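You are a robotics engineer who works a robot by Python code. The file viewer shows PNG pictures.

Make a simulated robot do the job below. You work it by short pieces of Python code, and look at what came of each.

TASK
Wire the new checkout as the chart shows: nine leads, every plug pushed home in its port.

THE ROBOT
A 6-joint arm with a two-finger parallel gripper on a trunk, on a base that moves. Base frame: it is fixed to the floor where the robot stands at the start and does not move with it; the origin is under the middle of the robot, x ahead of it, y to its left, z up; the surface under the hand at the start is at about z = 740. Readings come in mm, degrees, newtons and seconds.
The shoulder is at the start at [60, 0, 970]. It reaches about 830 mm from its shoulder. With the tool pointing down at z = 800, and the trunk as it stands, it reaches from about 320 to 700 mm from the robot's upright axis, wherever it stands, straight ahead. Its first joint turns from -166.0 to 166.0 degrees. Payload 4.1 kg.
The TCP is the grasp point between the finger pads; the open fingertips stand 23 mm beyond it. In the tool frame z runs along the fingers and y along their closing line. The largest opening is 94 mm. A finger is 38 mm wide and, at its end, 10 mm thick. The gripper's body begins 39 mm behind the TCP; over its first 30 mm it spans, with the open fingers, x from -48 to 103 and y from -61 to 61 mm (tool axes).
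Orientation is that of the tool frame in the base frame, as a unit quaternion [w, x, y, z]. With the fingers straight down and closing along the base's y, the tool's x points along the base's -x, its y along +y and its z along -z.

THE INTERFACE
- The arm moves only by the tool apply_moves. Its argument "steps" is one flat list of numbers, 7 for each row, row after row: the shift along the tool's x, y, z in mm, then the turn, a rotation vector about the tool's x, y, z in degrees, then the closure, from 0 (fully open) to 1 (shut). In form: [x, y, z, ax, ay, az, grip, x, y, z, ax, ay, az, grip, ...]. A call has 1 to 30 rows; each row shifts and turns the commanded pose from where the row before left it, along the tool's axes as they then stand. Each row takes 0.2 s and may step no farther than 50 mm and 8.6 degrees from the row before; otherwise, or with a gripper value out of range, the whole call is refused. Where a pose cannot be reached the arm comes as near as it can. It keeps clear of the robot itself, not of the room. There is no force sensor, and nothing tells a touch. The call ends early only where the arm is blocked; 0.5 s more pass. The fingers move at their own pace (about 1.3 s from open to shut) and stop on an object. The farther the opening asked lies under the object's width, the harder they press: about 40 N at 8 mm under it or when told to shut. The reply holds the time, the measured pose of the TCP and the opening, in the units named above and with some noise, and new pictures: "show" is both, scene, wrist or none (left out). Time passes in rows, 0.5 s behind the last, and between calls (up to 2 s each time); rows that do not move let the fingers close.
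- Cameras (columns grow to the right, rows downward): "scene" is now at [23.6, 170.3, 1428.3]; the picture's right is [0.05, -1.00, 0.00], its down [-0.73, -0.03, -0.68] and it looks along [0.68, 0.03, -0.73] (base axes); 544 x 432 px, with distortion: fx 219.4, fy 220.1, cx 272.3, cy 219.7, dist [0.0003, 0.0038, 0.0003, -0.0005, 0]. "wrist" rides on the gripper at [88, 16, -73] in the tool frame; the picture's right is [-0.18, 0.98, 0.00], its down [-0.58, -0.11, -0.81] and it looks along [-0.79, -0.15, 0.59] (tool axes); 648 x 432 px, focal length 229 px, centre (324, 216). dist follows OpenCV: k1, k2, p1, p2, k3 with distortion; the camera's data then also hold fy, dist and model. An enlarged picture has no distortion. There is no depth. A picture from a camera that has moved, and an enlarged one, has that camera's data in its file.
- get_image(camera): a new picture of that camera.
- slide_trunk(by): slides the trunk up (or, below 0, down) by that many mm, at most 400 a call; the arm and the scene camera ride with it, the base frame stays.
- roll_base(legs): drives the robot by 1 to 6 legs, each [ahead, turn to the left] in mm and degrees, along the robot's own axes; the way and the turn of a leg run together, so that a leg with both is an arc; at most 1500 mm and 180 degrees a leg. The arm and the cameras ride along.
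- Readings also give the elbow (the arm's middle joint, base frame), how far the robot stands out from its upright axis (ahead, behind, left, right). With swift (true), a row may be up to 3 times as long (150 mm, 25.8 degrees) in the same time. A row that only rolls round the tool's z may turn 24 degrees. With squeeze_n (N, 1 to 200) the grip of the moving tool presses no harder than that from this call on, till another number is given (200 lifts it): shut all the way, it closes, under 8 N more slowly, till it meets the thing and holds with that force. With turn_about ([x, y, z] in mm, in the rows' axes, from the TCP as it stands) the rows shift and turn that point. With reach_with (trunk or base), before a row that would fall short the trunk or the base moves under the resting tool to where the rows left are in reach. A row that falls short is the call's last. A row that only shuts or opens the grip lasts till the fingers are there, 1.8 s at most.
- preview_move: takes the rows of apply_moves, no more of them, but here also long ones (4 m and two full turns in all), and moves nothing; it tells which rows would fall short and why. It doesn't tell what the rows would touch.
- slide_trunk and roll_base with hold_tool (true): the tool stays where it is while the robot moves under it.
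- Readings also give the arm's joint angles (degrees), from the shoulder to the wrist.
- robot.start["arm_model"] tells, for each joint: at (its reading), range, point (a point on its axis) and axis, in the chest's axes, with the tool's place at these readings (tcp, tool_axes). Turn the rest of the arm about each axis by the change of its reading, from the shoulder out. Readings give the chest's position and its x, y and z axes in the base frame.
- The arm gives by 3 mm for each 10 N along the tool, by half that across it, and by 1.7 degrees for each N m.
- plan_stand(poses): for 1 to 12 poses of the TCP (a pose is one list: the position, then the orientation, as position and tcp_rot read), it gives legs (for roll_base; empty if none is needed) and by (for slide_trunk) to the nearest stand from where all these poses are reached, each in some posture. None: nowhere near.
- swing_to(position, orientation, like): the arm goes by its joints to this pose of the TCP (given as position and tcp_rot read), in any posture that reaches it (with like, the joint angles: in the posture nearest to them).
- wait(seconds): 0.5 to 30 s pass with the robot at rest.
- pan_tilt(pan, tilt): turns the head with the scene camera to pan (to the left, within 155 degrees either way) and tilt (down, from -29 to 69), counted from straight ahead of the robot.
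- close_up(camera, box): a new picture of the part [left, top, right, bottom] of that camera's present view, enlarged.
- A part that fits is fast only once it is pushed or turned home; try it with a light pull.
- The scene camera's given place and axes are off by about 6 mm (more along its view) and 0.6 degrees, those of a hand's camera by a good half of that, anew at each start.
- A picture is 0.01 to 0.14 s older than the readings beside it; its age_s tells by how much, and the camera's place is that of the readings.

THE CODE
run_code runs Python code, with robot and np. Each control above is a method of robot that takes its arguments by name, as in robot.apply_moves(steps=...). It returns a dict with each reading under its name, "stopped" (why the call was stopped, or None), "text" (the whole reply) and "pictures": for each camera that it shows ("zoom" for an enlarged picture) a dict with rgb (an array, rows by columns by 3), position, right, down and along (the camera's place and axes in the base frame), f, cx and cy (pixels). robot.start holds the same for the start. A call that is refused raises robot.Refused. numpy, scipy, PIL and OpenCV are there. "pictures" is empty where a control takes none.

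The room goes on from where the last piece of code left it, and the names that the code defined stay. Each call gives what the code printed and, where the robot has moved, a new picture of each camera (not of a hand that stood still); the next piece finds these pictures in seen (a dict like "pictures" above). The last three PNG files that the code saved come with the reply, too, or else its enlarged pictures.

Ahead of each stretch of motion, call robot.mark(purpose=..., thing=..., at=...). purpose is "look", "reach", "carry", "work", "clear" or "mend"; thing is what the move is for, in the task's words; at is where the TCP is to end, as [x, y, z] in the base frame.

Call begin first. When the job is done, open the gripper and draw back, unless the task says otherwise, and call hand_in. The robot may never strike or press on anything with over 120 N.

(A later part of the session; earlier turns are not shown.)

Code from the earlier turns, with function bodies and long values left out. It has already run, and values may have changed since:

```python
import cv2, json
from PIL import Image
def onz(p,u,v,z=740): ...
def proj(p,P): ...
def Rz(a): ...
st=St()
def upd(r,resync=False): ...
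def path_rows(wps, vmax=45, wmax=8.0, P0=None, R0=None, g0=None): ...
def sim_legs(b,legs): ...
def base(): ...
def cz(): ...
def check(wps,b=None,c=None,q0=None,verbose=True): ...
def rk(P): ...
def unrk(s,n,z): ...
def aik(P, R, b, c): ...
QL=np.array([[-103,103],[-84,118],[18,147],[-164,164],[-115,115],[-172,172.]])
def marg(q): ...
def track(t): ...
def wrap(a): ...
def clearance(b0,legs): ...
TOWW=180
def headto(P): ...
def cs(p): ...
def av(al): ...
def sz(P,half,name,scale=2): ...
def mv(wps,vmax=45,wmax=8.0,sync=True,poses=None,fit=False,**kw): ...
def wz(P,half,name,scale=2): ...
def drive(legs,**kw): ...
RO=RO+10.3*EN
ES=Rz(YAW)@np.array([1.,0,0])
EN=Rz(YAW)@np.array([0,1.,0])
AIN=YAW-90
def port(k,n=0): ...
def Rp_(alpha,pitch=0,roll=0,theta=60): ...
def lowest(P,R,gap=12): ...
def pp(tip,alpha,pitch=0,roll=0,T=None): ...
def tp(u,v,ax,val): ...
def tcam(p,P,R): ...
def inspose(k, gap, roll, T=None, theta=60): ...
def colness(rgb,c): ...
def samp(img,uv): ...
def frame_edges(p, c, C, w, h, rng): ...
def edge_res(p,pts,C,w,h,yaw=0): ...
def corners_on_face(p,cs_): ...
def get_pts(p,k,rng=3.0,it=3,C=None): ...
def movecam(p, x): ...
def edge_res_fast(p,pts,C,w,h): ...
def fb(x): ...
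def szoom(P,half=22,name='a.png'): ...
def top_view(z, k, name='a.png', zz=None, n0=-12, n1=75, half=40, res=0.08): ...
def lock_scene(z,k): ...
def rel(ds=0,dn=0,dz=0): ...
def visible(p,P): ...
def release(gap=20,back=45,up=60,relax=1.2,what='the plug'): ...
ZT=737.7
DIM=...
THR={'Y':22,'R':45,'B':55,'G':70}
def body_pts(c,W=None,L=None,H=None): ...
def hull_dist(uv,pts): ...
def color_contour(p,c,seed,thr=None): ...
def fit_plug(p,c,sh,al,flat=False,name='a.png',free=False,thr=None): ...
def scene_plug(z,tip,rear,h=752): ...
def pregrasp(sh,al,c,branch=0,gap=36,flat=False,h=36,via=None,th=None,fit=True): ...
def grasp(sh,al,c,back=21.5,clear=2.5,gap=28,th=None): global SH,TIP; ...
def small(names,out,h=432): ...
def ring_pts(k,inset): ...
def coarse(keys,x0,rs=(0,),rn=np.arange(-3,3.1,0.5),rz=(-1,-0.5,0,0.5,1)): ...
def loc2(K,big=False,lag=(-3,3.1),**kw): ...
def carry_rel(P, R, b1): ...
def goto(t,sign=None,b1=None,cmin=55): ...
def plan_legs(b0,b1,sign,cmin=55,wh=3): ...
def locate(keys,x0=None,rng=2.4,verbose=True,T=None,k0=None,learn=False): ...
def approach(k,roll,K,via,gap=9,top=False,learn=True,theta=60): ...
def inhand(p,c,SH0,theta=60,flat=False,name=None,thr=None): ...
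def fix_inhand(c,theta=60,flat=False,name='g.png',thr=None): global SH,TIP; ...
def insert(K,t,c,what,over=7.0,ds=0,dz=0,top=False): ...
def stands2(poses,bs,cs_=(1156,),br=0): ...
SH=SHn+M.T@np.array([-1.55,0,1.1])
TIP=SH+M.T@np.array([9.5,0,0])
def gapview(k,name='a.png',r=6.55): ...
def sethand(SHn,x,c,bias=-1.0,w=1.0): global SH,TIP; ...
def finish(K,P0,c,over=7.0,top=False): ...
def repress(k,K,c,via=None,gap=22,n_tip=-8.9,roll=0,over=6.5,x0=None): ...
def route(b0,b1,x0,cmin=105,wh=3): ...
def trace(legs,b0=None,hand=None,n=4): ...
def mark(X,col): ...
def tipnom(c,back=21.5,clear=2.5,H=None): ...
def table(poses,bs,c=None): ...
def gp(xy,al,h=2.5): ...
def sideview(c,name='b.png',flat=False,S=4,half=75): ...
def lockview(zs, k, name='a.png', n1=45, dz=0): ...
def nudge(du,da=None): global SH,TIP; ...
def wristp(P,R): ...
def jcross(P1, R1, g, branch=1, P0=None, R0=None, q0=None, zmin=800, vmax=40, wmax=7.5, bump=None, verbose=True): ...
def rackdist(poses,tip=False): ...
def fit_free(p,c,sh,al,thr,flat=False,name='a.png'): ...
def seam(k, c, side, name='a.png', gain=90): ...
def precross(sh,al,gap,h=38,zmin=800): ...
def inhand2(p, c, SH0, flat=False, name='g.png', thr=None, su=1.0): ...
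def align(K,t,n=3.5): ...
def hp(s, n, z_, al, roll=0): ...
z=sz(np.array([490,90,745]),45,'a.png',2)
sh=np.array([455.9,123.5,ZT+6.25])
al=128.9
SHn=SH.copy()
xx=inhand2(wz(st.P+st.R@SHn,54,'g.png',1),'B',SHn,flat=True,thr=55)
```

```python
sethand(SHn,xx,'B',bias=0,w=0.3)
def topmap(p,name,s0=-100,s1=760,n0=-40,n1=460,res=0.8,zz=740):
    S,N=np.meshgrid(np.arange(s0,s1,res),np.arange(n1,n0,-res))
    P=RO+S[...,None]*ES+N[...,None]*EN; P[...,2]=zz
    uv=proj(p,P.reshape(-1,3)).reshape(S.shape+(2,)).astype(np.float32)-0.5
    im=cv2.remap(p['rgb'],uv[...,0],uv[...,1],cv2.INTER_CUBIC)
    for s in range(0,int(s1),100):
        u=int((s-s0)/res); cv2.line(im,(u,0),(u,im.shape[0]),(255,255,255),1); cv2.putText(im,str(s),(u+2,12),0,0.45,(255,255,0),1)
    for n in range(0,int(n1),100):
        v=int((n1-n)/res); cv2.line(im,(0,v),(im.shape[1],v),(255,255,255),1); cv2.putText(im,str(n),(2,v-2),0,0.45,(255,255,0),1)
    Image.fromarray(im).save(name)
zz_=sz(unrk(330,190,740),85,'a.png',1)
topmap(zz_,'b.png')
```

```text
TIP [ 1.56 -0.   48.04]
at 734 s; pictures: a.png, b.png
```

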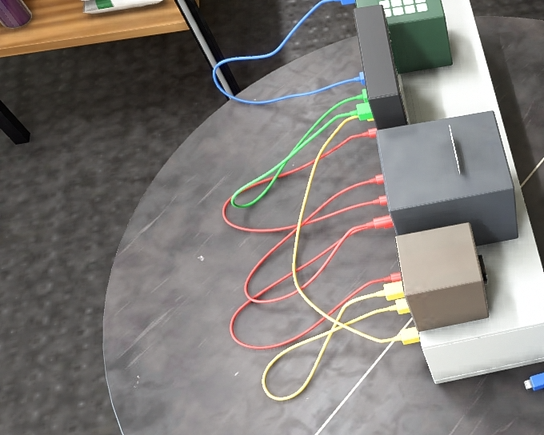

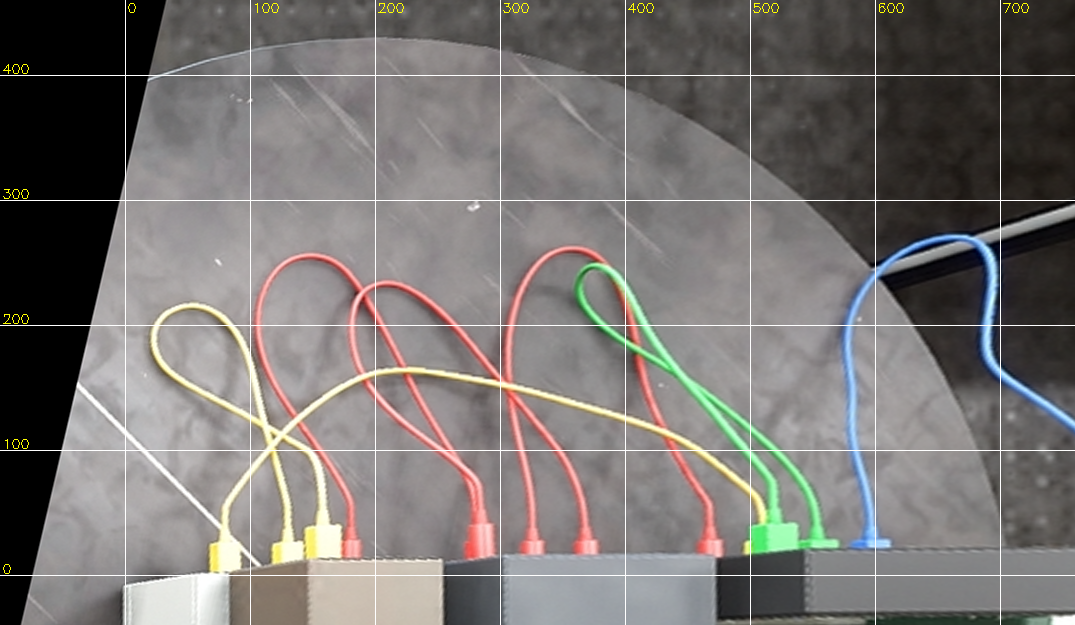

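```python
poses=[hp(445,245,1280,AIN),hp(360,370,1240,AIN),inspose('I_USB',10,0),inspose('I_USB',-16,0),gp(unrk(445,255,0)[:2],AIN+15),gp(unrk(445,255,0)[:2],AIN+40),inspose('C_USB2',10,0),inspose('C_USB2',-16,0),inspose('C_USB2',-16,-90)]
bs=[track(t) for t in (60,56,52,48,44,40)]+[(1281,812,162),(1300,830,168),(1348,845,178),(1405,825,190),(1440,780,185),(1450,760,195)]
table(poses,bs,1156)
for b in bs: print(np.round(b),clearance(np.array(b,float),[[1,0]]))
```

```text
[1188.  847.  162.]    7/7       2/2      30/20     28/24     18/6      32/4     -13/-13   -12/-12   -25/-25  [-96. -19. 127.  33.  14. 143.]
[1239.  831.  162.]   16/16      6/6      31/27     29/29     24/8      35/0     -10/-6    -10/-6    -20/-20  [-84. -19. 127.  54.  22. 117.]
[1291.  814.  162.]   21/21     12/12     33/33     31/31     28/7      41/-5    -13/-7    -13/-7    -14/-14  [-73. -17. 126.  63.  31. 104.]
[1342.  798.  162.]   24/24     20/20     35/35     33/33     33/2      40/-3     -4/-6     -4/-5     -7/-7   [-63. -13. 122.  66.  39.  96.]
[1393.  781.  162.]   29/29     28/28     28/28     16/16     39/-4     39/3       3/-4      3/-3      0/0    [-54.  -8. 117.  67.  46.  91.]
[1444.  764.  162.]   36/36     38/38      x         x        40/-3     36/10     12/-2     12/0       5/7    [-47.  -2. 111.  67.  53.  88.]
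[1281  812  162]   20/20     11/11     33/33     31/31     27/8      39/-3    -14/-7    -14/-7    -15/-15  [-74. -18. 127.  62.  30. 106.]
[1300  830  168]   23/23     14/14     32/32     30/30     30/5      41/-7    -12/-7    -12/-6     -6/-6   [-67. -14. 124.  63.  31. 103.]
[1348  845  178]   29/29     22/22     33/33     22/22     36/-1     40/0      -4/-4     -4/-3      9/9    [-50.  -8. 118.  66.  36.  98.]
[1405  825  190]   32/32     31/31     16/16      x        41/-7     38/6       5/-3      5/-1     11/26   [-27.  -5. 114.  67.  46.  91.]
[1440  780  185]   34/34     36/36      7/7       x        41/-5     37/8      11/-3     11/-1      5/28   [-24.  -3. 113.  67.  53.  87.]
[1450  760  195]   33/33     38/38     13/13      x        41/-4     36/8      14/-5     14/-3      2/25   [ -8.  -4. 113.  66.  58.  85.]
[1188.  847.  162.] (125, 128)
[1239.  831.  162.] (147, 156)
[1291.  814.  162.] (173, 195)
[1342.  798.  162.] (202, 240)
[1393.  781.  162.] (233, 287)
[1444.  764.  162.] (267, 337)
[1281  812  162] (164, 185)
[1300  830  168] (208, 218)
[1348  845  178] (286, 302)
[1405  825  190] (360, 402)
[1440  780  185] (348, 388)
[1450  760  195] (381, 336)
at 734 s; pictures: none, as the robot has not moved
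```

```python
res=[]
PP=[inspose('I_USB',-16,0),inspose('I_USB',35,0),inspose('C_USB2',10,0),inspose('C_USB2',-16,0),gp(unrk(445,255,0)[:2],AIN+25),hp(445,245,1280,AIN)]
for c in (1156,1100):
  for x_ in range(1280,1560,30):
    for y_ in range(620,900,30):
        for h_ in (135,145,155,165,175,185,195,205):
            b=np.array([x_,y_,h_],float)
            m=[]
            for P,R in PP:
                s=aik(P,R,b,c); m.append(marg(s[0]) if s else -99)
                if m[-1]<-5: break
            if len(m)==len(PP):
                cl=min(clearance(b,[[1,0]]))
                if cl>90: res.append((min(m),c,x_,y_,h_,cl,np.round(m)))
res.sort(key=lambda r:-r[0])
for r_ in res[:15]: print(r_)
print(QL)
```

```text
(np.float64(23.61871082359113), 1156, 1460, 620, 185, 228, array([34., 42., 24., 24., 40., 30.]))
(np.float64(23.55658973986334), 1156, 1460, 650, 205, 233, array([30., 38., 25., 24., 39., 31.]))
(np.float64(22.914899223351128), 1156, 1460, 620, 195, 203, array([35., 42., 23., 25., 39., 30.]))
(np.float64(22.616833563503576), 1156, 1460, 620, 175, 262, array([32., 41., 25., 23., 40., 30.]))
(np.float64(22.429734883727107), 1156, 1460, 620, 205, 208, array([34., 41., 22., 25., 39., 31.]))
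(np.float64(22.08837939087772), 1156, 1460, 650, 195, 232, array([30., 39., 24., 22., 40., 31.]))
(np.float64(21.997008186348637), 1156, 1460, 620, 165, 228, array([30., 39., 24., 22., 40., 31.]))
(np.float64(21.771240242830686), 1156, 1460, 620, 155, 195, array([26., 36., 24., 22., 39., 31.]))
(np.float64(21.592332805919867), 1100, 1460, 680, 205, 258, array([31., 41., 22., 22., 47., 40.]))
(np.float64(21.346306827444366), 1100, 1490, 620, 175, 271, array([23., 33., 21., 25., 47., 35.]))
(np.float64(21.053454711147083), 1156, 1460, 680, 205, 258, array([23., 35., 23., 21., 39., 32.]))
(np.float64(21.005679506778947), 1100, 1460, 650, 175, 273, array([34., 43., 21., 21., 46., 39.]))
(np.float64(20.938515666558203), 1100, 1460, 680, 195, 260, array([31., 41., 22., 21., 46., 39.]))
(np.float64(20.927456249961836), 1156, 1460, 650, 185, 258, array([29., 38., 23., 21., 40., 30.]))
(np.float64(20.86693723795952), 1100, 1460, 650, 165, 239, array([31., 41., 23., 21., 46., 39.]))
[[-103.  103.]
 [ -84.  118.]
 [  18.  147.]
 [-164.  164.]
 [-115.  115.]
 [-172.  172.]]
at 734 s; pictures: none, as the robot has not moved
```

```python
bF=np.array([1460,640,165.])
table(PP,[bF],1156)
Pc,Rc=carry_rel(*hp(445,245,1480,AIN),bF)
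print(Pc,rk(Pc))
alc=AIN+base()[2]-bF[2]; print(wrap(alc))
P1=st.P+[0,0,70]
R2_=Rp_(128.9,0,0)
wps=[(P1,None,1.0,20),(Pc+[10,10,-290],Rc,1.0,40),(Pc+[0,0,-150],Rc,1.0,16),(Pc,Rc,1.0,30)]
print(check(wps), rackdist(path_rows(wps),True))
legs=route(base(),bF,[[-600,-65],[-800,-62],[-850,-15]],cmin=100)
hl=Rz(base()[2]).T[:2,:2]@((Pc+Rc@TIP-72*av(alc))[:2]-base()[:2]); print(hl)
trace(legs,hand=hl)
```

```text
[1460.  640.  165.]   25/25     36/36     22/-3     20/-6     39/1      30/30   [-36.  82.  43.  76.  54.  65.]
[ 436.32  -15.   1502.67] [-155.08 -291.64 1502.67]
48.55000000000001
margin 22 err 0.0 maxjump 9 minJ5 63 [-23.28  -3.67  77.89  58.04  88.08 109.48]
(np.float64(22.447280722477288), np.float64(0.01867392392086274), np.float64(9.401987408366764)) 38
legs [[-915, -96.7], [-1330, -78.4], [-89, 33.0]] end [1459.86  640.18 -195.1 ] clear (98, 123)
[338.8  251.71]
[-84. 288. -77.] corners x -402.0 234.0 y -21.0 597.0 hand (array([237.,  13.]), array([-356., -275.]))
[ -87.  515. -101.] corners x -400.0 226.0 y 211.0 819.0 hand (array([ 93., 133.]), array([-506., -164.]))
[   4.  723. -126.] corners x -363.0 370.0 y 359.0 1087.0 hand (array([ 12., 301.]), array([-598.,   -2.]))
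[ 171.  876. -150.] corners x -185.0 527.0 y 516.0 1237.0 hand (array([  6., 488.]), array([-615.,  185.]))
[ 481.  992. -169.] corners x 180.0 782.0 y 681.0 1303.0 hand (array([195., 682.]), array([-438.,  389.]))
[ 812.  997. -189.] corners x 518.0 1106.0 y 693.0 1302.0 hand (array([438., 801.]), array([-202.,  523.]))
[1125.  891. -208.] corners x 773.0 1478.0 y 534.0 1249.0 hand (array([708., 832.]), array([ 65., 570.]))
[1385.  686. -228.] corners x 1015.0 1756.0 y 317.0 1056.0 hand (array([971., 770.]), array([332., 524.]))
[1401.  671. -220.] corners x 1033.0 1769.0 y 301.0 1041.0 hand (array([980., 695.]), array([345., 449.]))
[1419.  658. -212.] corners x 1061.0 1778.0 y 295.0 1020.0 hand (array([999., 621.]), array([368., 377.]))
[1439.  648. -203.] corners x 1098.0 1780.0 y 300.0 995.0 hand (array([1028.,  551.]), array([402., 309.]))
[1460.  640. -195.] corners x 1143.0 1777.0 y 315.0 966.0 hand (array([1067.,  485.]), array([445., 246.]))
at 734 s; pictures: none, as the robot has not moved
```

```python
table(PP,[(1460,640,140),(1460,640,150),(1450,650,145),(1450,640,155),(1440,650,150)],1156)
table(PP,[(1460,640,140),(1460,640,150),(1450,650,145),(1450,640,155),(1440,650,150)],1110)
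print([rackdist([p_],True) for p_ in path_rows(wps)])
for h_ in (145,150,155):
    legs=route(base(),np.array([1450,645,h_]),[[-700,-75],[-1100,-70],[-500,-10]],cmin=90)
```

```text
[1460  640  140]    7/7      26/26     15/-6     12/-7     39/3      33/33   [-63.  91.  26.  71.  55.  76.]
[1460  640  150]   17/17     31/31     22/-5     20/-7     39/2      32/32   [-52.  86.  35.  74.  54.  71.]
[1450  650  145]   18/18     32/32     18/-6     15/-7     39/1      31/31   [-59.  86.  36.  75.  53.  71.]
[1450  640  155]   26/26     37/37     20/-4     18/-6     39/0      30/30   [-48.  82.  45.  77.  53.  65.]
[1440  650  150]   27/27     38/38     17/-4     16/-7     40/0      29/29   [-54.  81.  46.  78.  52.  65.]
[1460  640  140]   18/18     32/32     15/-7     12/-5     47/4      40/40   [-63.  82.  37.  72.  55.  75.]
[1460  640  150]   25/25     36/36     22/-7     21/-6     47/3      38/38   [-52.  78.  43.  74.  54.  71.]
[1450  650  145]   25/25     37/37     18/-7     15/-5     47/2      38/38   [-59.  78.  44.  74.  53.  71.]
[1450  640  155]   32/32     42/42     21/-5     19/-7     46/1      36/36   [-48.  75.  51.  76.  53.  66.]
[1440  650  150]   33/33     43/43     18/-6     17/-6     44/0      35/35   [-54.  74.  51.  77.  52.  66.]
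[38, 38, 38, 38, 52, 67, 78, 95, 112, 122, 141, 166, 194, 221, 251, 265, 280, 294, 308, 323, 338, 352, 367, 382, 410, 438, 466, 495, 523]
legs [[-841, -86.8], [-1269, -83.8], [-252, 8.6]] end [1450.03  646.16 -215.  ] clear (88, 122)
legs [[-811, -90.6], [-1298, -78.4], [-168, 12.0]] end [1450.37  646.23 -210.  ] clear (89, 122)
legs [[-826, -91.5], [-1318, -79.6], [-139, 19.0]] end [1449.53  644.62 -205.1 ] clear (88, 122)
at 734 s; pictures: none, as the robot has not moved
```

```python
bF=np.array([1448,645,149.])
Pc,Rc=carry_rel(*hp(445,245,1480,AIN),bF)
alc=AIN+base()[2]-bF[2]; hang=Pc+Rc@TIP-72*av(alc); print(Pc,wrap(alc),hang)
wps=[(st.P+[0,0,70],None,1.0,20),(Pc+[10,0,-290],Rc,1.0,40),(Pc+[0,0,-150],Rc,1.0,16),(Pc,Rc,1.0,30)]
w,e,j=check(wps); assert w>5 and e<1 and rackdist(path_rows(wps),True)>30
robot.mark(purpose='carry', thing='blue USB lead to the printer (IMPRESSORA USB)', at=[float(v) for v in inspose('I_USB',9,0)[0]])
mv(wps)
p=robot.get_image(camera='scene')['pictures']['scene']
Image.fromarray(p['rgb']).resize((1088,864),Image.LANCZOS).save('s.png')
```

```text
[ 437.33  114.9  1502.67] 64.55000000000001 [ 424.6    88.16 1480.  ]
margin 23 err 0.0 maxjump 10 minJ5 62 [-42.93  -4.01  78.25  56.93  85.11 111.36]
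t 740.2 P [ 437.33  114.9  1502.67] err [-0.84  0.19  0.73] [0.38 0.24 0.1 ] gap 15.6 J [-42.7  -4.5  78.7  57.2  85.5 111.6]
at 740 s; pictures: scene, wrist, s.png
```

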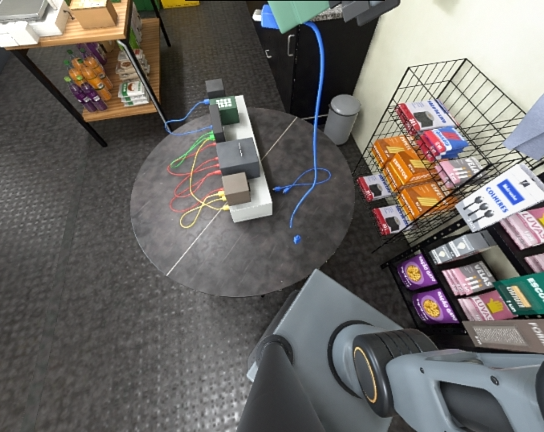

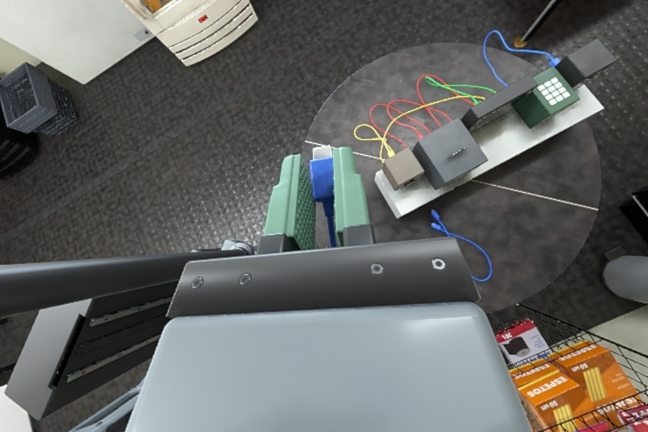

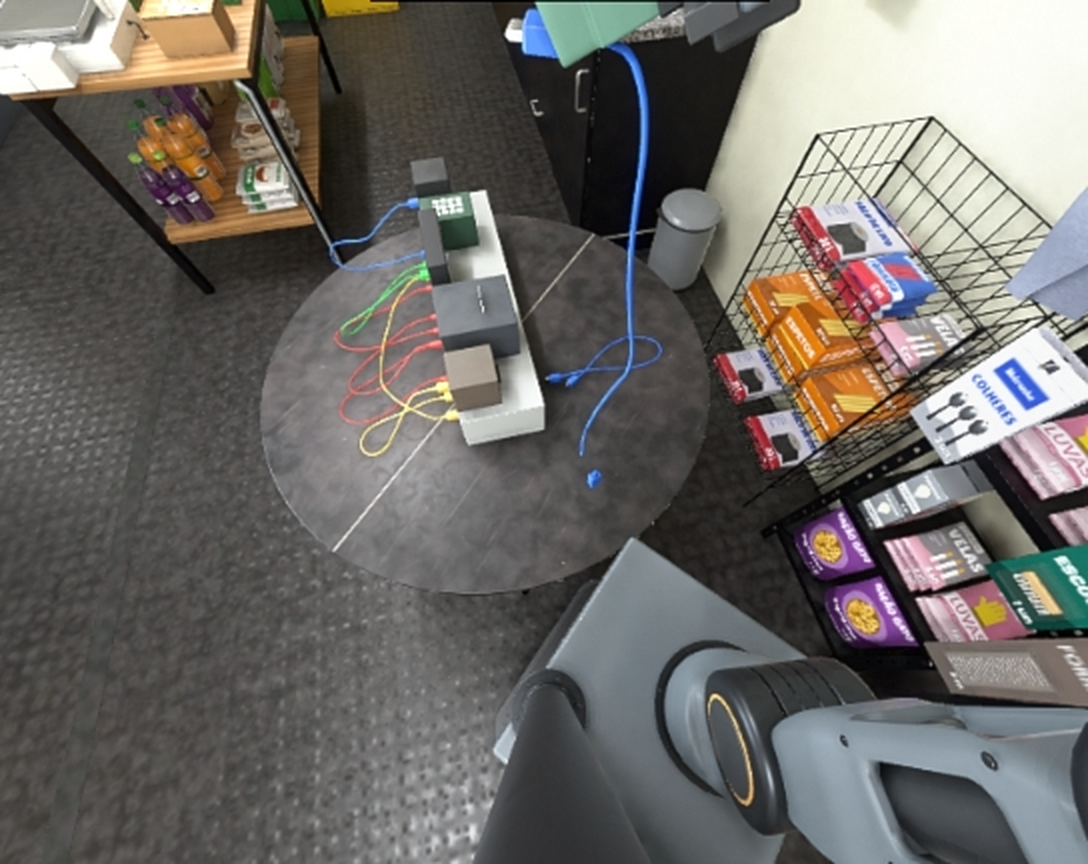

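```python
ims=[]
for i in range(3):
    r=robot.close_up(camera='scene',box=[240,180,350,268]); ims.append(r['pictures']['zoom']['rgb']); print(r.get('time'))
Image.fromarray(np.hstack(ims)).save('a.png')
```

```text
None
None
None
at 742 s; pictures: a.png
```

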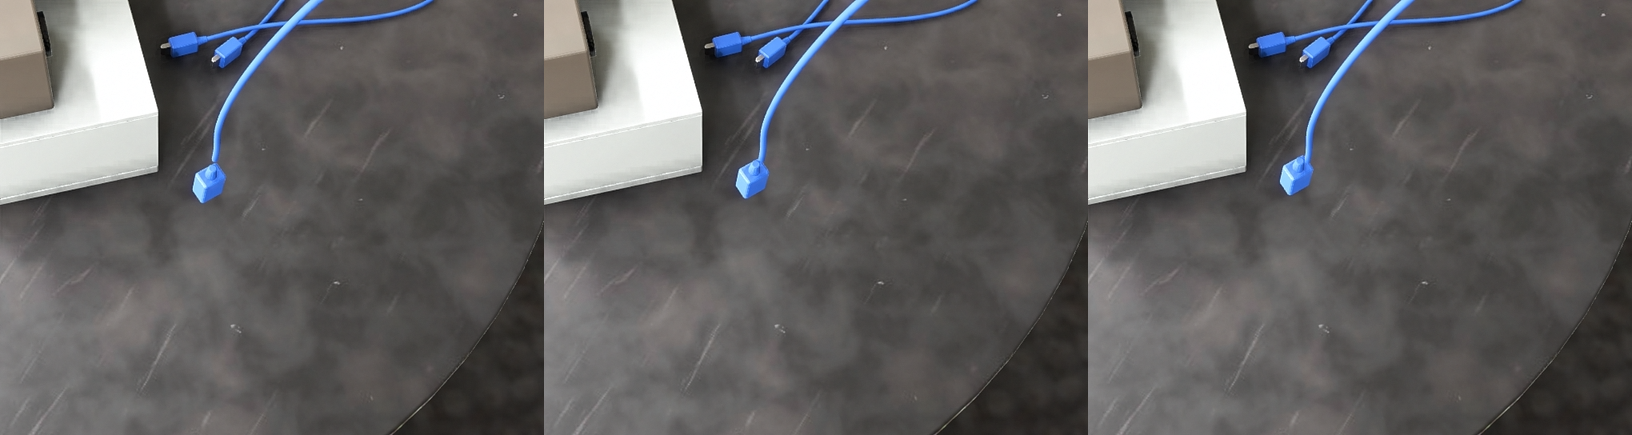

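```python
legs=route(base(),bF,[[-811,-90],[-1298,-78],[-168,10]],cmin=90)
r=drive(legs[:1])
legs=route(base(),bF,legs[1:],cmin=90)
r=drive(legs[:1])
print(base())
try: print(route(base(),bF,legs[1:],cmin=90))
except Exception as e: print(e)
```

```text
legs [[-812, -90.7], [-1301, -78.6], [-163, 11.2]] end [1447.98  643.86 -211.1 ] clear (89, 122)
t 749.1 base [98.5, 810.2, -140.3] pos [151.0, 390.2, 1504.4] None ['cut short: leg 1']
refit n=1 [ 0.51 -0.61 -0.48 -0.08 -0.02 -0.05]
legs [[-1349, -85.6], [-159, 14.9]] end [1447.87  645.25 -211.  ] clear (90, 166)
t 756.0 base [1288.9, 738.5, 133.6] pos [876.8, 657.1, 1502.1] None ['cut short: leg 1']
refit n=1 [-0.34 -0.07  0.58 -0.11  0.06  0.04]
[1288.9  738.5  133.6]
legs [[-184, 19.3]] end [1435.63  628.93  152.9 ] clear (61, 201)
[[-184, 19.3]]
at 756 s; pictures: scene, wrist
```

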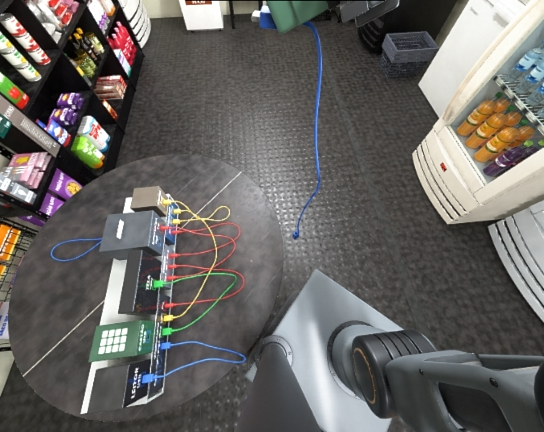

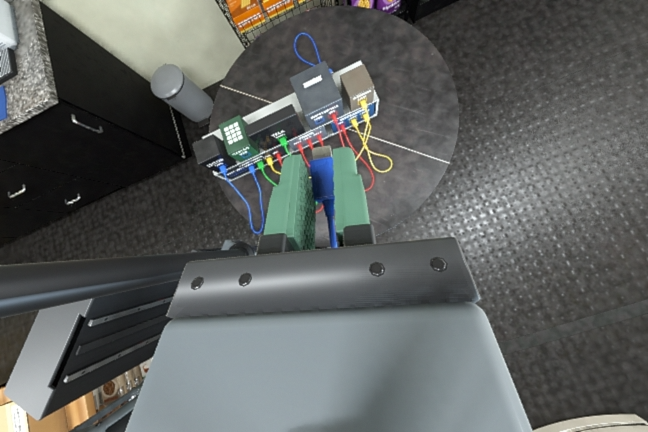

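```python
print(TOWW, clearance(base(),[[1,0]]))
for lg in ([-184,19.3],[-190,26],[-200,32],[-180,30],[-210,24],[-200,40]):
    b1=sim_legs(base(),[lg]); print(lg,clearance(base(),[lg]),clearance(b1,[[1,0]])); table(PP,[b1],1156)
print(cz())
```

```text
180 (60, 215)
[-184, 19.3] (61, 201) (170, 301)
[1436.  629.  153.]   35/35     44/44     18/-2     17/-4     40/-2     27/27   [-49.  78.  53.  81.  52.  59.]
[-190, 26] (62, 198) (203, 311)
[1446.  635.  160.]   31/31     41/41     20/-2     18/-5     40/0      28/28   [-42.  79.  50.  79.  53.  61.]
[-200, 32] (62, 196) (236, 312)
[1459.  639.  166.]   26/26     36/36     22/-3     20/-5     39/1      30/30   [-36.  82.  44.  77.  54.  65.]
[-180, 30] (62, 195) (215, 317)
[1441.  646.  164.]   33/33     43/43     18/-3     16/-5     40/-1     27/27   [-39.  78.  52.  80.  52.  60.]
[-210, 24] (62, 200) (205, 305)
[1461.  621.  158.]   26/26     36/36     23/-2     21/-5     39/1      31/31   [-43.  82.  44.  76.  55.  65.]
[-200, 40] (63, 192) (273, 305)
[1464.  651.  174.]   23/23     34/34     22/-3     20/-6     39/1      31/31   [-28.  84.  41.  76.  54.  67.]
1151.6
at 756 s; pictures: none, as the robot has not moved
```

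```python
r=drive([[-196,24]])
table(PP,[base()],1156)
p=headto(unrk(400,200,800))
print(rk(st.P+st.R@TIP), np.degrees(np.arctan2(*(st.R@np.array([0.5,0,0.866]))[[1,0]])))
Image.fromarray(p['rgb']).resize((1088,864),Image.LANCZOS).save('s.png')
```

```text
t 760.1 base [1450.3, 625.2, 157.6] pos [1106.7, 384.5, 1503.1] None []
refit n=1 [ 0.2   0.26 -0.36 -0.09 -0.02  0.03]
[1450.  625.  158.]   30/30     40/40     21/-2     19/-4     39/0      29/29   [-43.  80.  49.  78.  54.  62.]
[ 496.66  105.76 1480.24] -84.87588444500778
at 761 s; pictures: scene, wrist, s.png
```

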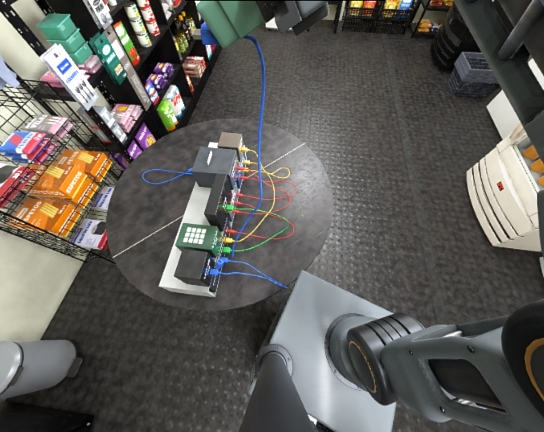

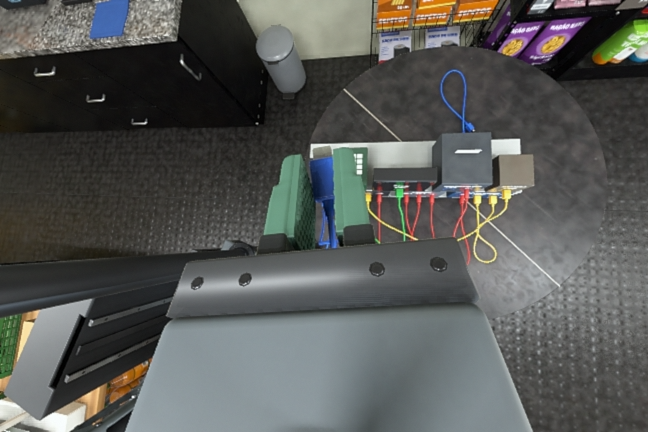

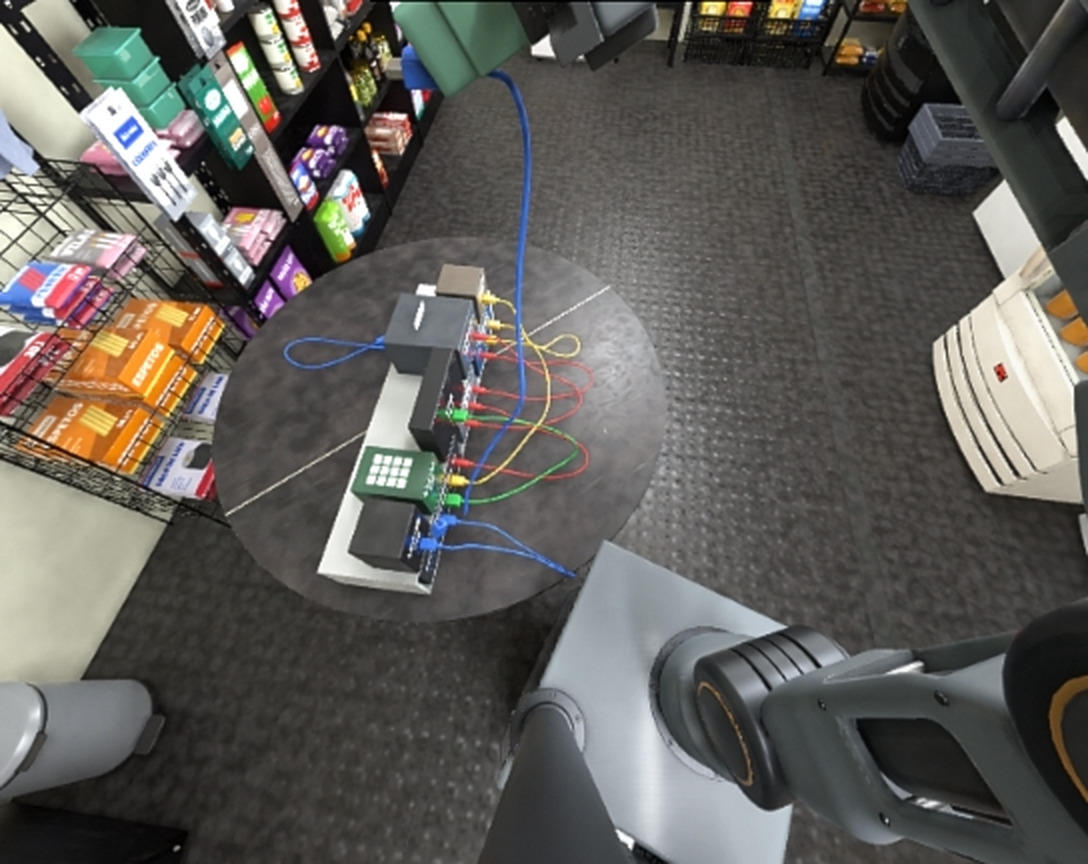

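```python
wps=[hp(445,255,1460,AIN)+(1.0,20),hp(445,255,1345,AIN)+(1.0,18)]
w,e,j=check(wps); assert w>5
mv(wps)
def strip(P,half,n=4,dt=0.0,name='a.png'):
    p=robot.get_image(camera='scene')['pictures']['scene']; u,v=proj(cs(p),P)
    box=[int(u-half),int(v-half*0.8),int(u+half),int(v+half*0.8)]
    Z=[cs(robot.close_up(camera='scene',box=box)['pictures']['zoom']) for i in range(n)]
    Image.fromarray(np.hstack([z_['rgb'] for z_ in Z])).save(name); return Z
Z=strip(unrk(445,255,780),50,3)
```

```text
margin 26 err 0.0 maxjump 4 minJ5 79 [-27.79  -9.91 107.49  60.81  78.58  87.77]
t 766.3 P [1066.42  464.98 1367.67] err [-0.41 -0.31  1.48] [ 0.21 -0.17  0.04] gap 15.8 J [-28.4  -9.1 106.3  60.5  78.4  88.6]
at 766 s; pictures: scene, wrist, a.png
```

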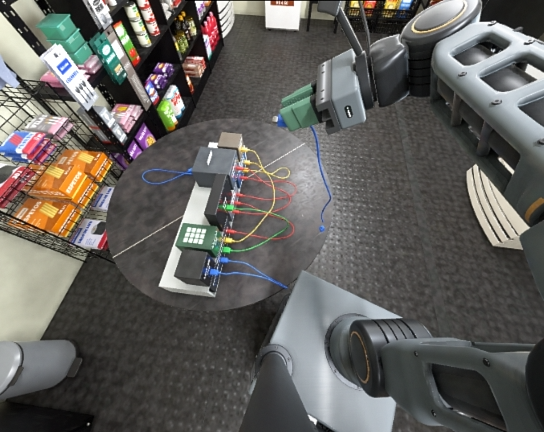

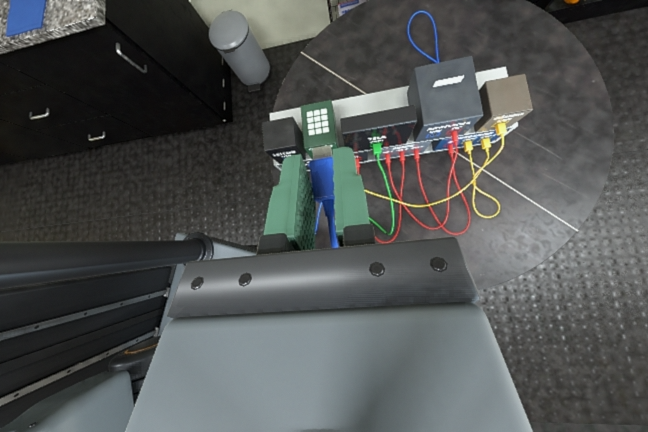

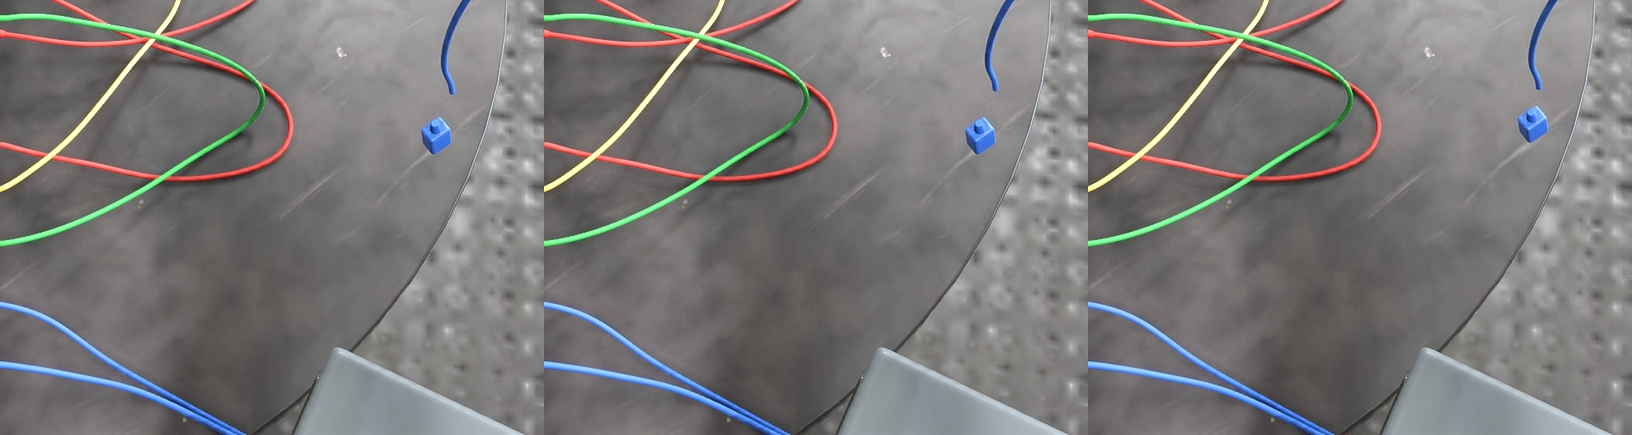

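```python
def plugpos(P,half=50,zz=790):
    p=robot.get_image(camera='scene')['pictures']['scene']; u,v=proj(cs(p),P)
    z_=cs(robot.close_up(camera='scene',box=[int(u-half),int(v-half*0.8),int(u+half),int(v+half*0.8)])['pictures']['zoom'])
    m=(cv2.GaussianBlur(colness(z_['rgb'],'B'),(0,0),0.8)>40).astype(np.uint8)
    op=cv2.morphologyEx(m,cv2.MORPH_OPEN,cv2.getStructuringElement(cv2.MORPH_ELLIPSE,(15,15)))
    n,lab,stt,cen=cv2.connectedComponentsWithStats(op)
    return [rk(onz(z_,c_[0],c_[1],zz))[:2].round() for c_ in cen[1:]],z_
upd(robot.wait(seconds=12))
for i in range(5):
    print(plugpos(unrk(445,255,780))[0]); upd(robot.wait(seconds=0.5))
```

```text
[array([397., 247.]), array([585., 196.]), array([598., 236.])]
[array([447., 253.]), array([585., 196.]), array([598., 236.])]
[array([442., 300.]), array([585., 196.]), array([598., 236.])]
[array([396., 227.]), array([585., 196.]), array([598., 236.])]
[array([459., 278.]), array([585., 196.]), array([598., 236.])]
at 783 s; pictures: scene, wrist, 1406_zoom.png, 1409_zoom.png, 1412_zoom.png
```

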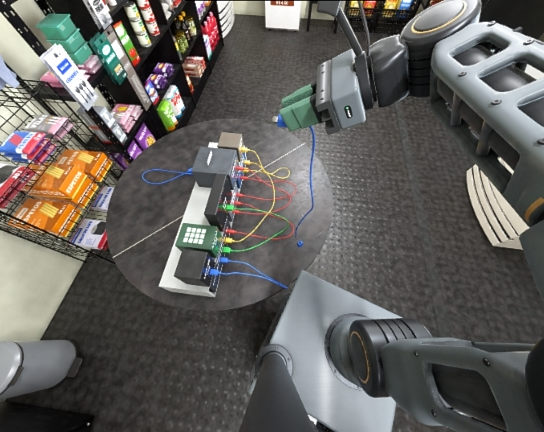

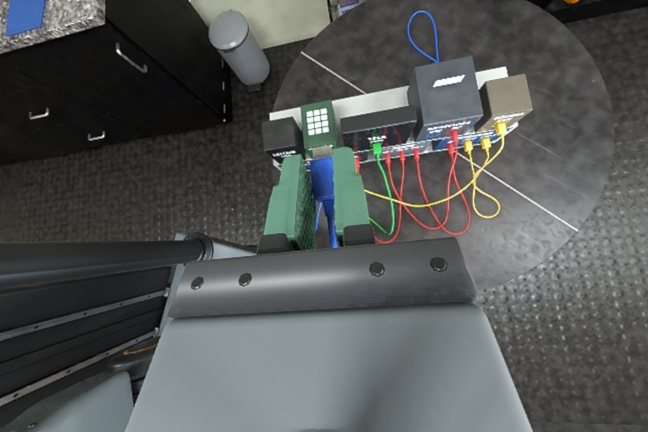

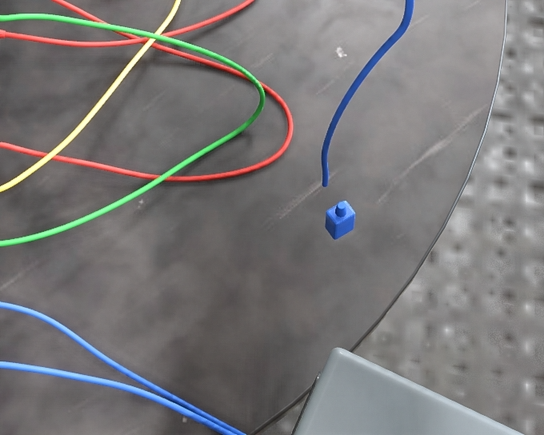

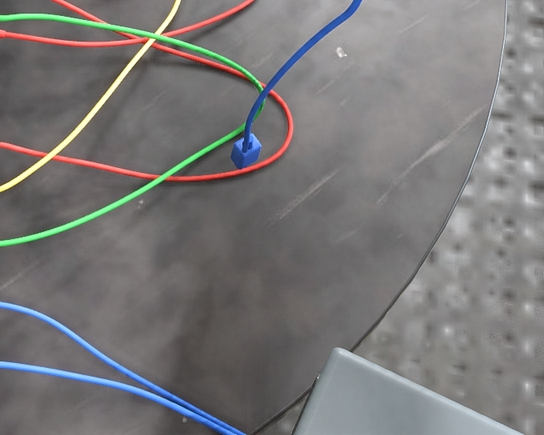

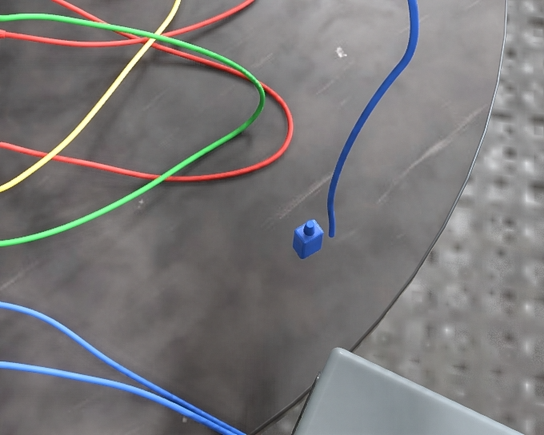

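```python
wps=[hp(470,245,1305,AIN)+(1.0,6),hp(470,245,1262,AIN)+(1.0,2.4)]
mv(wps)
for i in range(3):
    pos,z=plugpos(unrk(460,250,760),40,760); print(pos); 
    if i<2: upd(robot.wait(seconds=0.5))
Image.fromarray(z['rgb']).resize((1088,870),Image.LANCZOS).save('a.png')
```

```text
t 791.1 P [1090.77  453.49 1284.67] err [-0.44 -0.23 -0.87] [ 0.22 -0.19  0.03] gap 15.4 J [-31.  -11.1 122.8  64.5  69.5  76.5]
[array([478., 264.]), array([580., 201.])]
[array([478., 265.]), array([580., 201.])]
[array([478., 264.]), array([580., 201.])]
at 792 s; pictures: scene, wrist, a.png
```

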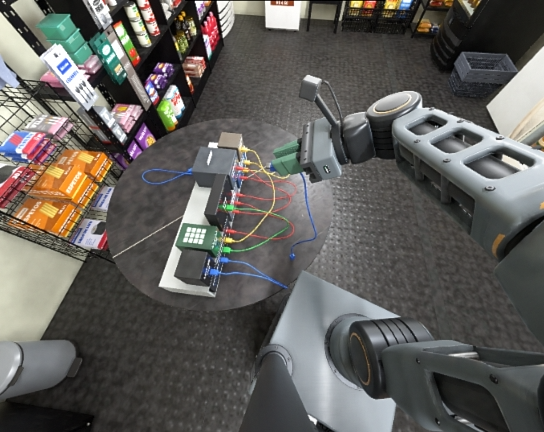

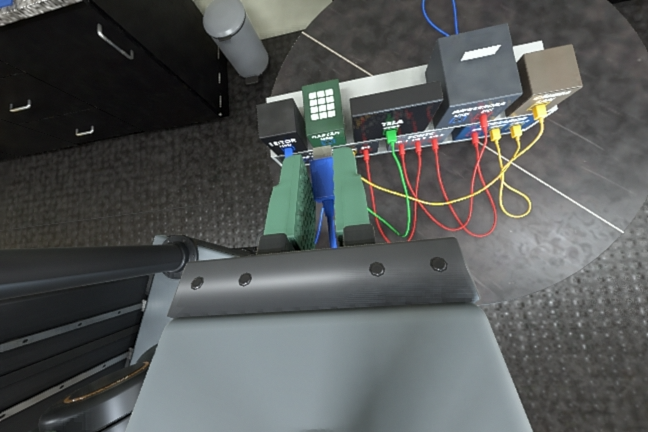

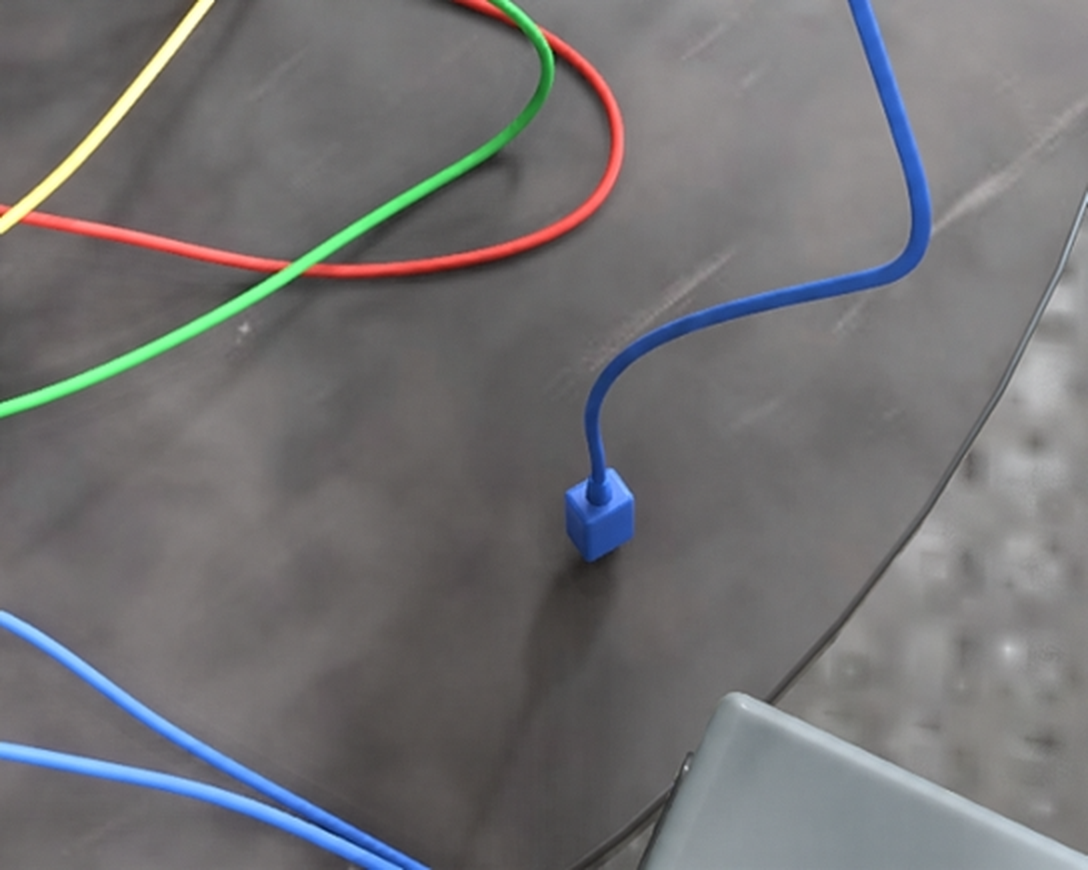

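```python
wps=[hp(355,345,1228,AIN)+(1.0,14),hp(300,345,1130,AIN)+(1.0,20)]
w,e,j=check(wps); assert w>5
mv(wps)
z=sz(unrk(430,280,750),45,'a.png',2)
```

```text
margin 24 err 0.0 maxjump 3 minJ5 71 [-13.91  26.61 100.18  62.66  76.2   55.24]
t 796.6 P [ 927.1   563.54 1152.67] err [1.09 0.29 0.49] [ 0.23 -0.25  0.03] gap 15.4 J [-14.4  26.8  99.5  62.4  76.1  56. ]
at 797 s; pictures: scene, wrist, a.png
```

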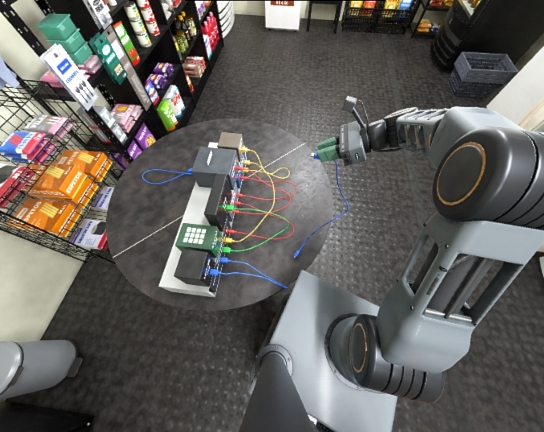

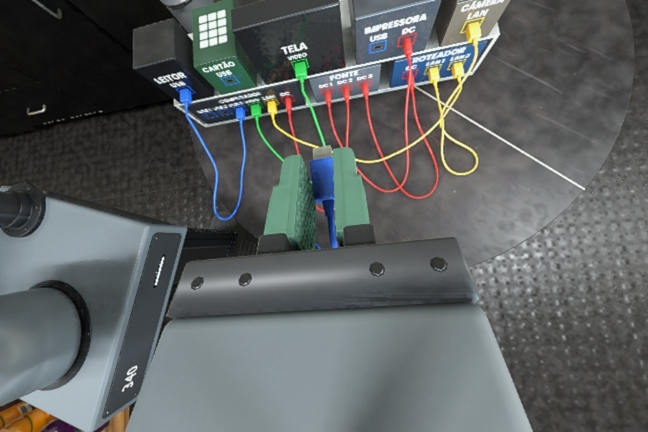

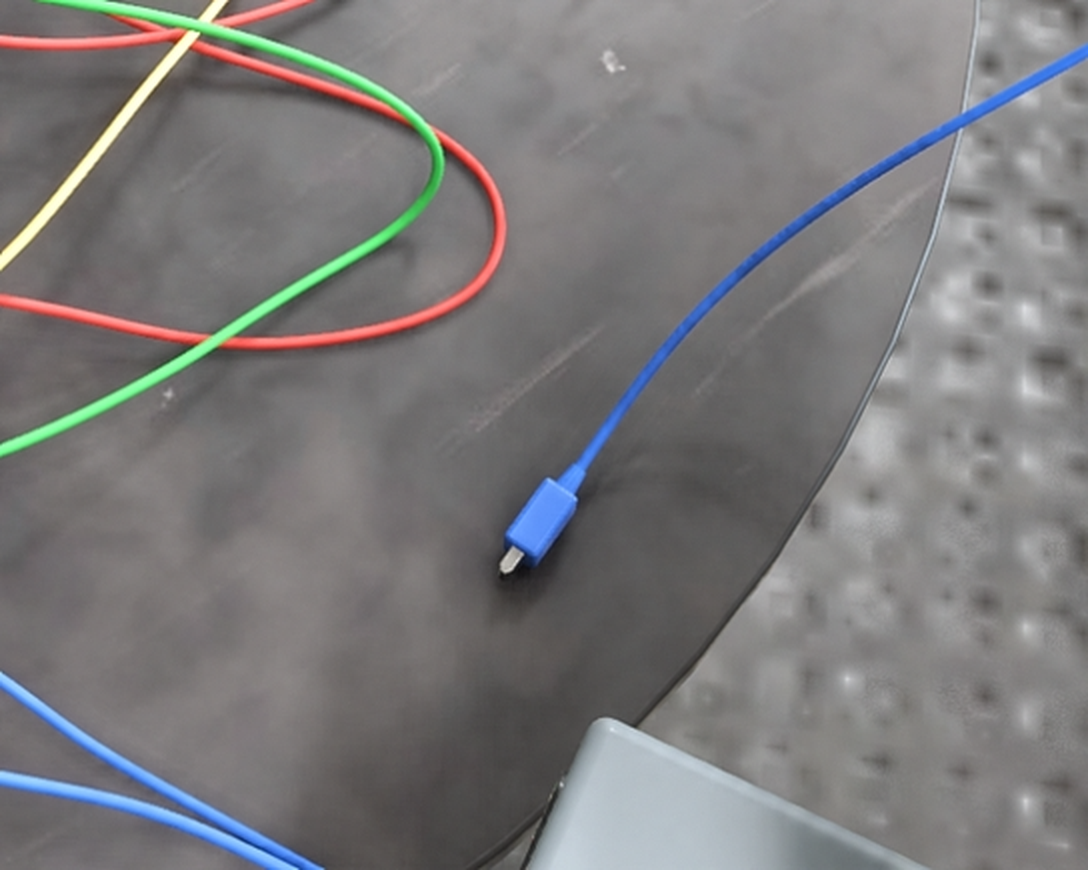

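```python
st.x=np.array([0,1.5,1.5,-0.3,-0.2,0])
K=['I_USB','I_DC','F_DC3','R_DC','F_DC2','TELA']
via=[hp(255,280,1010,AIN)+(1.0,25)]
t=approach('I_USB',0,K,via,gap=9,learn=False)
print(t)
z=sz(unrk(430,280,750),45,'b.png',2)
```

```text
margin 41 err 0.0 maxjump 9 minJ5 55 [-41.23  76.64  54.67  78.78  54.78  58.3 ]
t 800.3 P [828.18 305.03 904.21] err [ 1.56 -0.12  0.75] [ 0.21 -0.23  0.08] gap 15.4 J [-41.5  77.2  53.1  77.8  54.8  60. ]
frames [('I_USB', 84), ('I_DC', 72), ('R_DC', 57), ('F_DC2', 35), ('TELA', 58)] rms 0.15 x [ 1.1   4.46  1.47 -0.2  -0.39  0.01] TIP [ 2.05 12.99  1.99]
[ 2.05 12.99  1.99]
at 800 s; pictures: scene, wrist, a.png, b.png
```

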